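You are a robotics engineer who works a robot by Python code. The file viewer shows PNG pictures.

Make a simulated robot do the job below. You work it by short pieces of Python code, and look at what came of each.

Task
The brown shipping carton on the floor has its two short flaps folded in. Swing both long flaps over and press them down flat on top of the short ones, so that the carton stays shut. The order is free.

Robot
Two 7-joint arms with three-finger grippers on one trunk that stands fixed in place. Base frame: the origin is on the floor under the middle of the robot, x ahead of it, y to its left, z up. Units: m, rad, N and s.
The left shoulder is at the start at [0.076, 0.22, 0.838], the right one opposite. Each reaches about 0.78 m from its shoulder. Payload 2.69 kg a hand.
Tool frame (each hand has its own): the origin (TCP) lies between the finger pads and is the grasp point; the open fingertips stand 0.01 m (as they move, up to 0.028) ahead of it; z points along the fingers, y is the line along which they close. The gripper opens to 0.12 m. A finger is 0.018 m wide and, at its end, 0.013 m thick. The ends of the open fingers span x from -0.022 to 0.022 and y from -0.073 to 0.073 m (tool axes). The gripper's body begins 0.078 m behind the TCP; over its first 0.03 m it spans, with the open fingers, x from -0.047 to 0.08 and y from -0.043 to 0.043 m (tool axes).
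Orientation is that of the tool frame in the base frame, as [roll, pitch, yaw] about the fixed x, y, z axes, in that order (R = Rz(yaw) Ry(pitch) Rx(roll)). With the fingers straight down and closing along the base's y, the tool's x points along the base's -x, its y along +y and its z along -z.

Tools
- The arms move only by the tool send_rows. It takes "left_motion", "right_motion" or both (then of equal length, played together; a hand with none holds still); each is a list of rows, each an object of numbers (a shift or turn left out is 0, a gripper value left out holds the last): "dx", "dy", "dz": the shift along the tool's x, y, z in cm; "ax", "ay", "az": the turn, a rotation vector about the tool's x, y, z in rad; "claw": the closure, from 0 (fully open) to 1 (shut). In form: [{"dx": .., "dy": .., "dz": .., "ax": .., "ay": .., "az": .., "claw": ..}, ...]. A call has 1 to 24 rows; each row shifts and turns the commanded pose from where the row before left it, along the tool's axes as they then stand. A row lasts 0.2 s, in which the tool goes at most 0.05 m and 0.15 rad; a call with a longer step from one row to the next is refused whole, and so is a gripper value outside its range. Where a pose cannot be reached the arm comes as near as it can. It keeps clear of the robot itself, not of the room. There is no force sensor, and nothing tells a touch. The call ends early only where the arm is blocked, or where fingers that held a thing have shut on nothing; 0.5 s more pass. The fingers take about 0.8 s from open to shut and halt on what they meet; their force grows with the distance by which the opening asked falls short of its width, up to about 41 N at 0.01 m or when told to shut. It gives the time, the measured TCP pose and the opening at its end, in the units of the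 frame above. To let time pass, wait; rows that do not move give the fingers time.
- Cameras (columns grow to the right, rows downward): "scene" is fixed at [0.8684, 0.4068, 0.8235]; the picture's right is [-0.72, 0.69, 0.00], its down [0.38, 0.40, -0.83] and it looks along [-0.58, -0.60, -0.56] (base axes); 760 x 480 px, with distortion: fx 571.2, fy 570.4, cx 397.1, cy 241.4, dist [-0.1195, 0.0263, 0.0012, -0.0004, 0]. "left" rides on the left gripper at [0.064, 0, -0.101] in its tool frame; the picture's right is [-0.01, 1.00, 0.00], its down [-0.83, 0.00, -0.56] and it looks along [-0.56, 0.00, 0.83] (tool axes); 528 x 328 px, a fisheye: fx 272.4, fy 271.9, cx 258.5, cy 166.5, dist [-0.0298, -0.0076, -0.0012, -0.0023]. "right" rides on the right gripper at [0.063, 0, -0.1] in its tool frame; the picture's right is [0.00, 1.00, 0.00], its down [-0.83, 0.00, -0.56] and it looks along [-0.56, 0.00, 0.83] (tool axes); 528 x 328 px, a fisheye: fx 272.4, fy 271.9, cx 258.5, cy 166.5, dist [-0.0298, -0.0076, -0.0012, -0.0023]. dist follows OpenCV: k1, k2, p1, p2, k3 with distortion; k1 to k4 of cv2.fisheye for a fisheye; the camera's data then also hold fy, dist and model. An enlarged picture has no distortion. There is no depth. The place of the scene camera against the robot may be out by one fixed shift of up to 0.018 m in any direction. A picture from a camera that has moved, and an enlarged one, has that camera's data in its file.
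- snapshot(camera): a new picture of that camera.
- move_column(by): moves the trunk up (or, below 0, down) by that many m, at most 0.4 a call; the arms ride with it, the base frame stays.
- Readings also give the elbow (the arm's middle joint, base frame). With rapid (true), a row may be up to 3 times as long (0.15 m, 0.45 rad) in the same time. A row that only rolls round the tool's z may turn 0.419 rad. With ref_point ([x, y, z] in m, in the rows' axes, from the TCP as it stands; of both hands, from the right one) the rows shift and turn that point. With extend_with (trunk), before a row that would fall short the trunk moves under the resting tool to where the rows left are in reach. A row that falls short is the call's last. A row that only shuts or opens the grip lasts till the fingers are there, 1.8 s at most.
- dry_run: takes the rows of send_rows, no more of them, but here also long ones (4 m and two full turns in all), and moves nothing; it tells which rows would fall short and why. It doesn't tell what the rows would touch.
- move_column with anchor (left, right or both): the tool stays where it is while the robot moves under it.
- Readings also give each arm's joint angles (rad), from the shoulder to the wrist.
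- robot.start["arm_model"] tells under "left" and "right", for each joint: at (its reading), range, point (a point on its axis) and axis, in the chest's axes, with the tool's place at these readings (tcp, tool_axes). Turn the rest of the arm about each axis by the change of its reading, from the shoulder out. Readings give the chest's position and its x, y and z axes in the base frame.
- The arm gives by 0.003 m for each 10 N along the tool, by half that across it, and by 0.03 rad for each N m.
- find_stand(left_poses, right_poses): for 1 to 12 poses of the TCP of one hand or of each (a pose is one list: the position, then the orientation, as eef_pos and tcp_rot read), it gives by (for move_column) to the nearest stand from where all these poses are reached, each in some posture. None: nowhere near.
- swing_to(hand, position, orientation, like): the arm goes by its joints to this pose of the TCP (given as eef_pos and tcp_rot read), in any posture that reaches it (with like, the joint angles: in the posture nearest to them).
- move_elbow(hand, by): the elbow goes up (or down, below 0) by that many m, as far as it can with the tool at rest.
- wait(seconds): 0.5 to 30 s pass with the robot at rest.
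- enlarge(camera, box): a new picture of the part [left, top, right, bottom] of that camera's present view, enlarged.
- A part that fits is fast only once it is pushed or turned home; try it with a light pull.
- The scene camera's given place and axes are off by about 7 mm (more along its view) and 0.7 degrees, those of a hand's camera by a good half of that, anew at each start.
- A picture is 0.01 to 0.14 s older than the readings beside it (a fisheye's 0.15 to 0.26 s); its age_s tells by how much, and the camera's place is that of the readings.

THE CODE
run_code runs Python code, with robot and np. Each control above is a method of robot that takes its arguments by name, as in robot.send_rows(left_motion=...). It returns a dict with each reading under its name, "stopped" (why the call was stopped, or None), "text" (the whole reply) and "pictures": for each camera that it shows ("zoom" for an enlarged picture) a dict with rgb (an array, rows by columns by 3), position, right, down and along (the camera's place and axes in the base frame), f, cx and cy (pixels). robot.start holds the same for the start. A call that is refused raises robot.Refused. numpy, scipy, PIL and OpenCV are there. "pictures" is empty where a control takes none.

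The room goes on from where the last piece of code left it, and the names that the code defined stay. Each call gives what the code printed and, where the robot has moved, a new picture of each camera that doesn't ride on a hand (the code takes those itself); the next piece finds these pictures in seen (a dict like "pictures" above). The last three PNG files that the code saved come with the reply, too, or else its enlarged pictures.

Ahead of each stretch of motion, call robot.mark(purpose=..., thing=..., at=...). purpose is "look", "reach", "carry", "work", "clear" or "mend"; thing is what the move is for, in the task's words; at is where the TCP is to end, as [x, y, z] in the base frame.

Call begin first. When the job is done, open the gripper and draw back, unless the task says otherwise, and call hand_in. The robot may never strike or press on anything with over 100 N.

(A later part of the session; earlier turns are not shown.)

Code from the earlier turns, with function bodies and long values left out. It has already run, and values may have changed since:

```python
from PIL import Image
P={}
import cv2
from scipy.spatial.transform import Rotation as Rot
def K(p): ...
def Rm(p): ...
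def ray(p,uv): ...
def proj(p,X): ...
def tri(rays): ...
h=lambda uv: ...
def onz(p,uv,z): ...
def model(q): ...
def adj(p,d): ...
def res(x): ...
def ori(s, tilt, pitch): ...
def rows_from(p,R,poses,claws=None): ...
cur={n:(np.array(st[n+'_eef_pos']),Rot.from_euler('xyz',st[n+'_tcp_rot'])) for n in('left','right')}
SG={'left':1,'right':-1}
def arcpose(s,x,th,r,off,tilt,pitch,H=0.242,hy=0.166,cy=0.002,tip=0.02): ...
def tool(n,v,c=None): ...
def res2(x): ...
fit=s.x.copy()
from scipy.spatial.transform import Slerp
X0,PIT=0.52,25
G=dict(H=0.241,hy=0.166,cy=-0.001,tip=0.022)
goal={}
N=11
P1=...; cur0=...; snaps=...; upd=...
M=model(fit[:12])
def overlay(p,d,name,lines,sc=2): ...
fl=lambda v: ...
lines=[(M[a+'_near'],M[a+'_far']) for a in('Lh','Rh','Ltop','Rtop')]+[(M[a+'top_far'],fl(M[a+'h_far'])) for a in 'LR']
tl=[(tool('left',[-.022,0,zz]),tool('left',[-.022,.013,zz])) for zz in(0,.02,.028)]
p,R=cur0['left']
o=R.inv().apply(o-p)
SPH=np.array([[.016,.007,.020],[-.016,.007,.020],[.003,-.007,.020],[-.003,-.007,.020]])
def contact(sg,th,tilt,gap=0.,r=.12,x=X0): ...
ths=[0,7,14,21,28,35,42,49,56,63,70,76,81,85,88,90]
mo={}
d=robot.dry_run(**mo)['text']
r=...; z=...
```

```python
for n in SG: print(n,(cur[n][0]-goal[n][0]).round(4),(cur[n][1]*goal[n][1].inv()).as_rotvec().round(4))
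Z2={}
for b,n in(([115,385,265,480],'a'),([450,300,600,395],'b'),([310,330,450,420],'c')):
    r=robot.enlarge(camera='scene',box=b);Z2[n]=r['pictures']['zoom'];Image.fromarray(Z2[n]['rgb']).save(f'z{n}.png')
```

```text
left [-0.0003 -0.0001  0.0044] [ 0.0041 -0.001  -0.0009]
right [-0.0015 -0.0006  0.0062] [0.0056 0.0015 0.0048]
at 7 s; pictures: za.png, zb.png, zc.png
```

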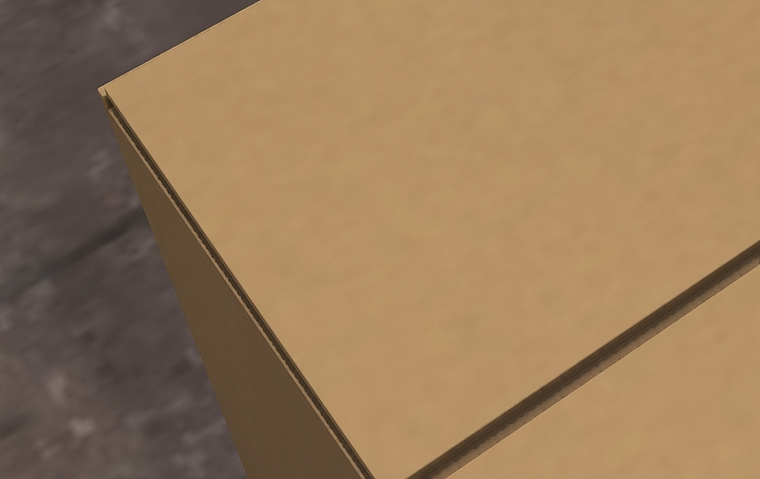

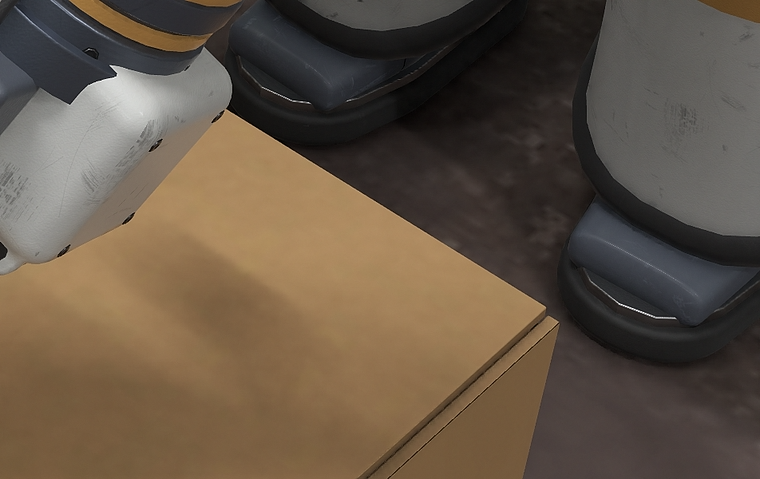

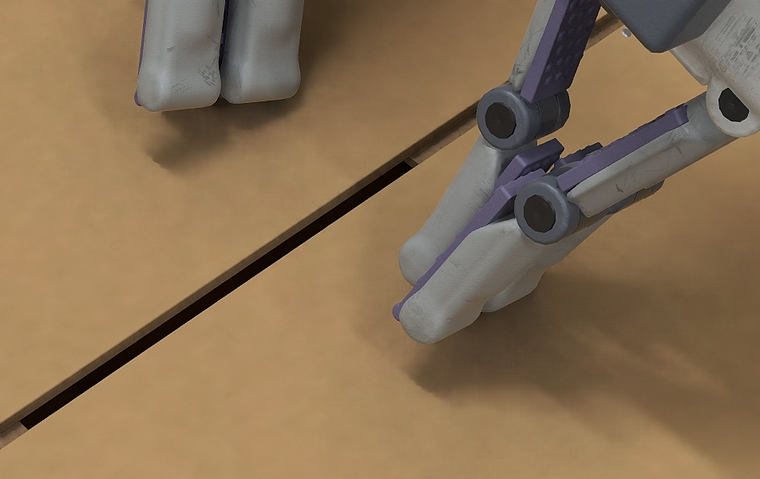

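```python
r=robot.wait(seconds=1.0)
mo={}
for n,sg in SG.items():
    p,Q=goal[n]
    ps=[(p+np.array([0,0,dz]),Q) for dz in(.005,.012,.025,.042,.06)]
    mo[n+'_motion']=rows_from(p,Q,ps);goal[n]=ps[-1]
robot.mark(purpose='clear',thing='both long flaps of the carton',at=[float(v) for v in goal['right'][0]])
r=robot.send_rows(**mo);print(r['text']);upd(r)
Z3={}
for b,n in(([115,385,265,480],'a'),([450,300,600,395],'b'),([100,200,600,480],'c')):
    Z3[n]=robot.enlarge(camera='scene',box=b)['pictures']['zoom'];Image.fromarray(Z3[n]['rgb']).save(f'z{n}.png')
```

```text
time: 9.1
left_eef_pos: [0.5116, 0.0508, 0.3361]
left_tcp_rot: [-2.762, 0.408, -2.987]
left_grip_width: 0.0
left_joint angles: [2.086, -0.038, 0.312, 1.337, -0.091, 0.333, 0.096]
left_elbow: [0.363, 0.1991, 0.7744]
right_eef_pos: [0.5081, -0.0554, 0.3299]
right_tcp_rot: [2.759, 0.408, 2.986]
right_grip_width: 0.0
right_joint angles: [2.0, 0.119, 0.531, 1.318, 0.148, 0.332, -0.396]
right_elbow: [0.3571, -0.245, 0.7544]
left joints allow a turn about the tool's z of: [1.396, -5.585]
right joints allow a turn about the tool's z of: [5.585, -2.269]
trunk travel left (down, up): [-0.206, 0.232]
chest position: [0.0603, 0.0007, 0.8497]
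chest axes: [[0.8023, 0.0, -0.5969], [0.0, 1.0, 0.0], [0.5969, 0.0, 0.8023]]
at 9 s; pictures: scene, za.png, zb.png, zc.png
```

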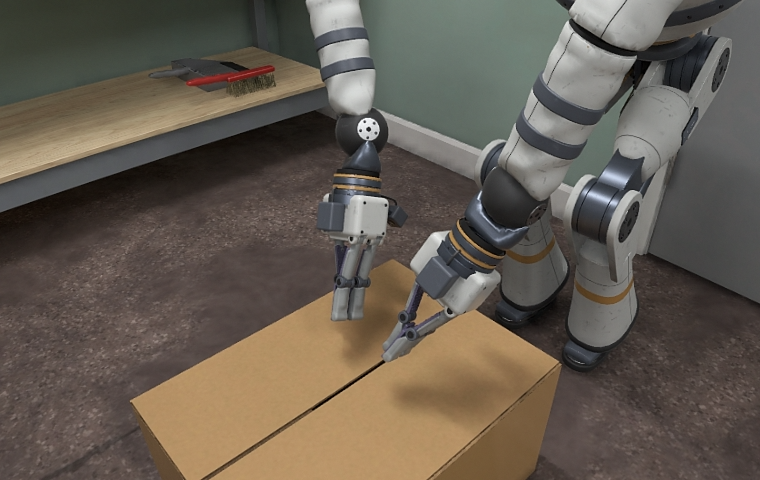

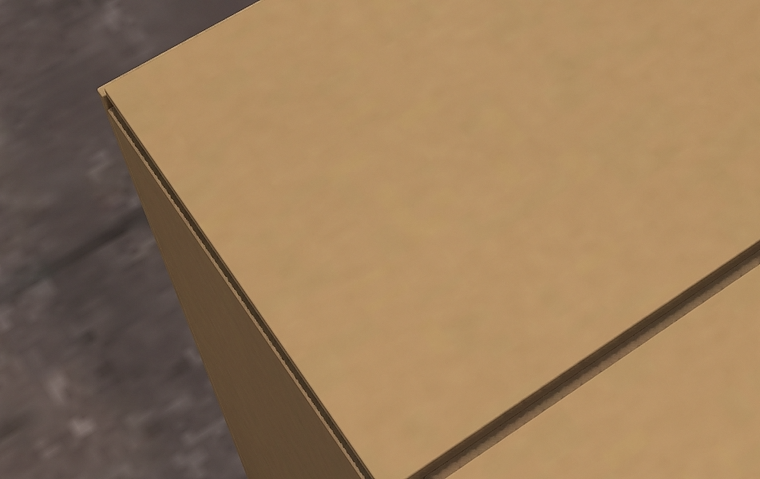

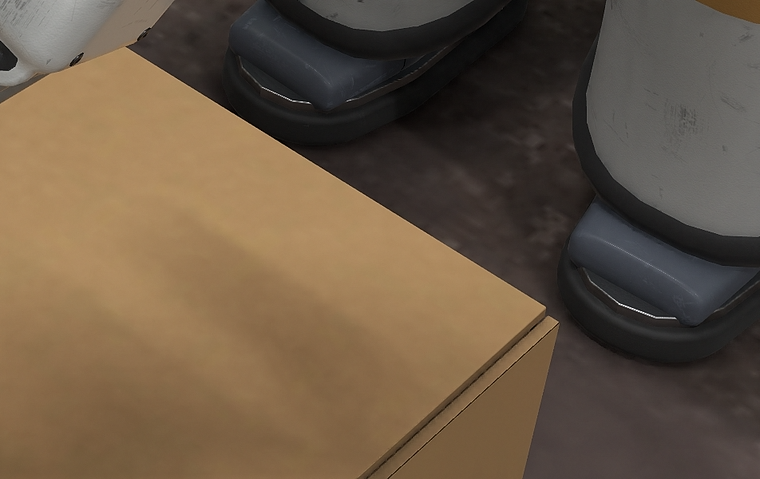

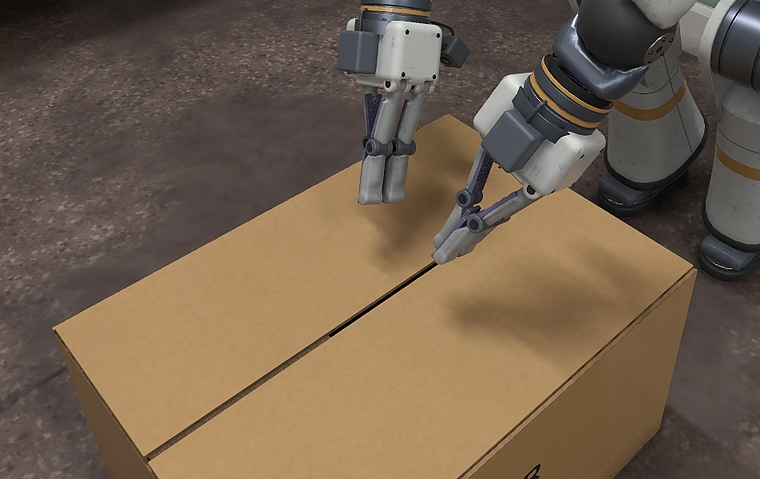

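```python
mo={};N=6
for n,sg in SG.items():
    p,Q=goal[n];e=np.array([0.46,sg*0.15,0.48])
    ts=np.arange(1,N+1)/N;ts=0.5*ts+0.5*(3*ts**2-2*ts**3)
    ps=[(p+(e-p)*t,Q) for t in ts]
    mo[n+'_motion']=rows_from(p,Q,ps,[1,1,.6,.2,0,0]);goal[n]=ps[-1]
d=robot.dry_run(**mo)['text'];print(d)
if d.startswith('every'):
    robot.mark(purpose='clear',thing='the shut carton',at=[float(v) for v in goal['right'][0]])
    r=robot.send_rows(**mo);print(r['stopped'])
    r=robot.wait(seconds=2);print(r['text']);upd(r);P4=snaps(4)
    z=robot.enlarge(camera='scene',box=[100,200,600,480])['pictures']['zoom'];Image.fromarray(z['rgb']).save('z.png')
```

```text
every row is in reach
None
time: 13.0
left_eef_pos: [0.4601, 0.1484, 0.4803]
left_tcp_rot: [-2.756, 0.414, -2.984]
left_grip_width: 0.1193
left_joint angles: [2.627, 0.279, 0.204, 2.065, -0.251, 0.466, 0.093]
left_elbow: [0.3435, 0.2946, 0.9251]
right_eef_pos: [0.4587, -0.1487, 0.4809]
right_tcp_rot: [2.761, 0.411, 2.985]
right_grip_width: 0.1197
right_joint angles: [2.564, 0.482, 0.374, 2.068, 0.106, 0.449, -0.433]
right_elbow: [0.3327, -0.3446, 0.9039]
trunk travel left (down, up): [-0.206, 0.232]
chest position: [0.0603, 0.0007, 0.8496]
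chest axes: [[0.8023, 0.0, -0.597], [0.0, 1.0, 0.0], [0.597, 0.0, 0.8023]]
at 13 s; pictures: scene, left4.png, right4.png, z.png
```

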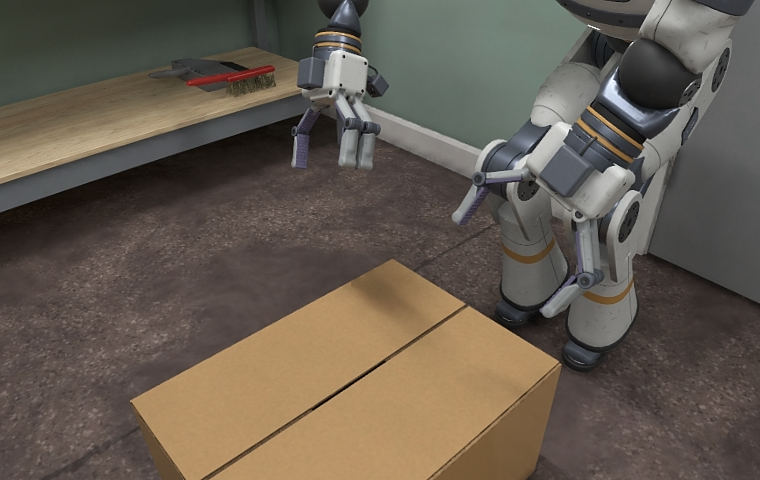

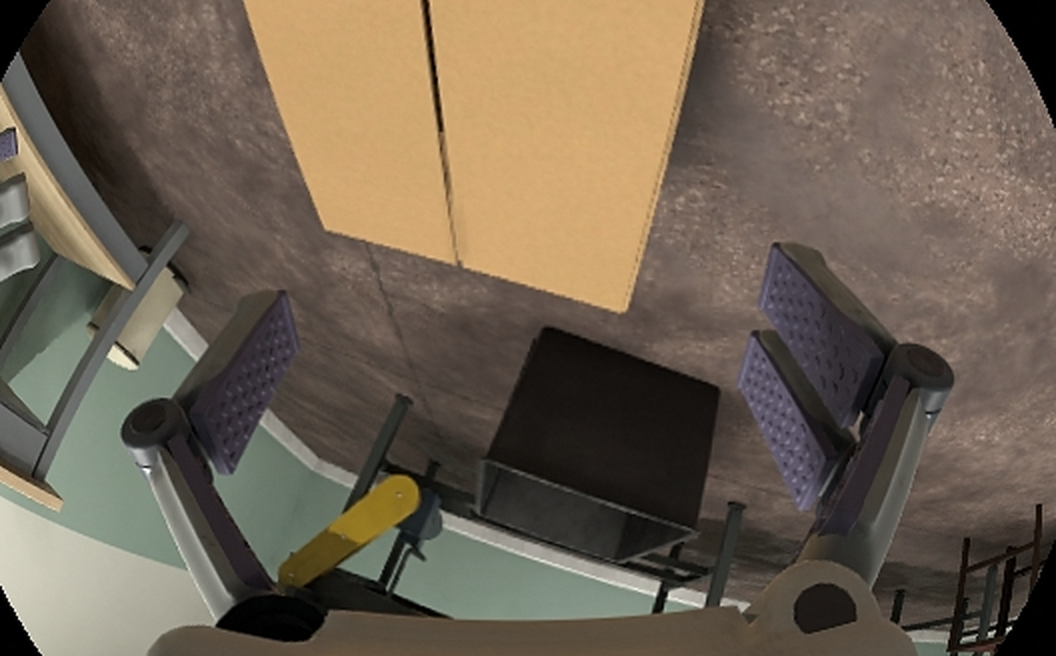

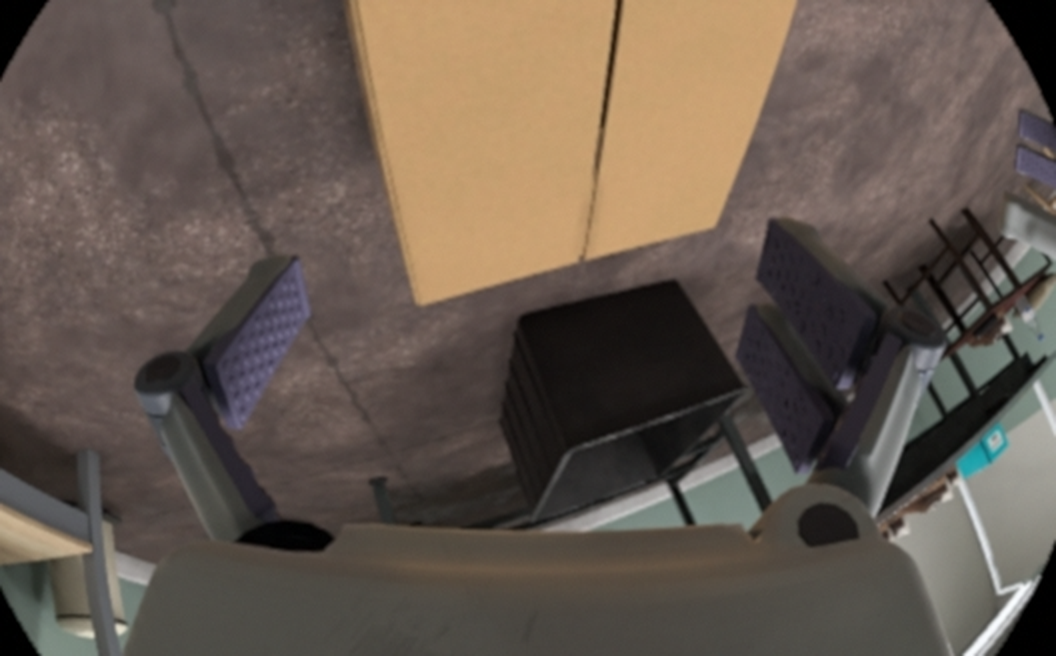

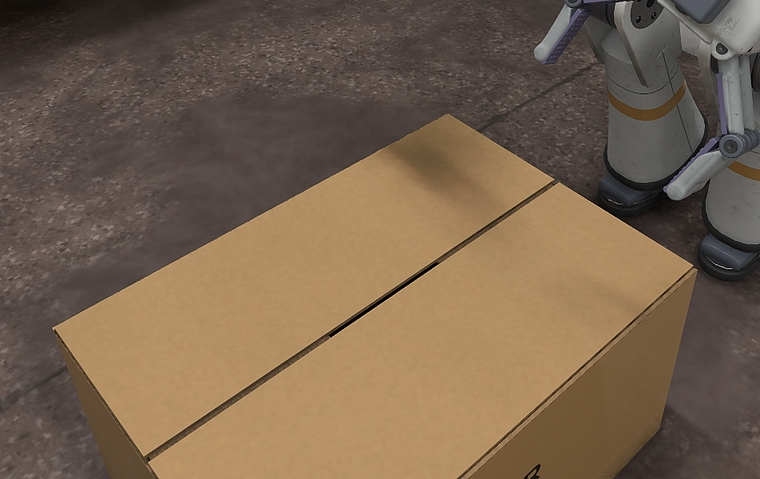

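Request:
hand_in()

```text
Handed in.
```

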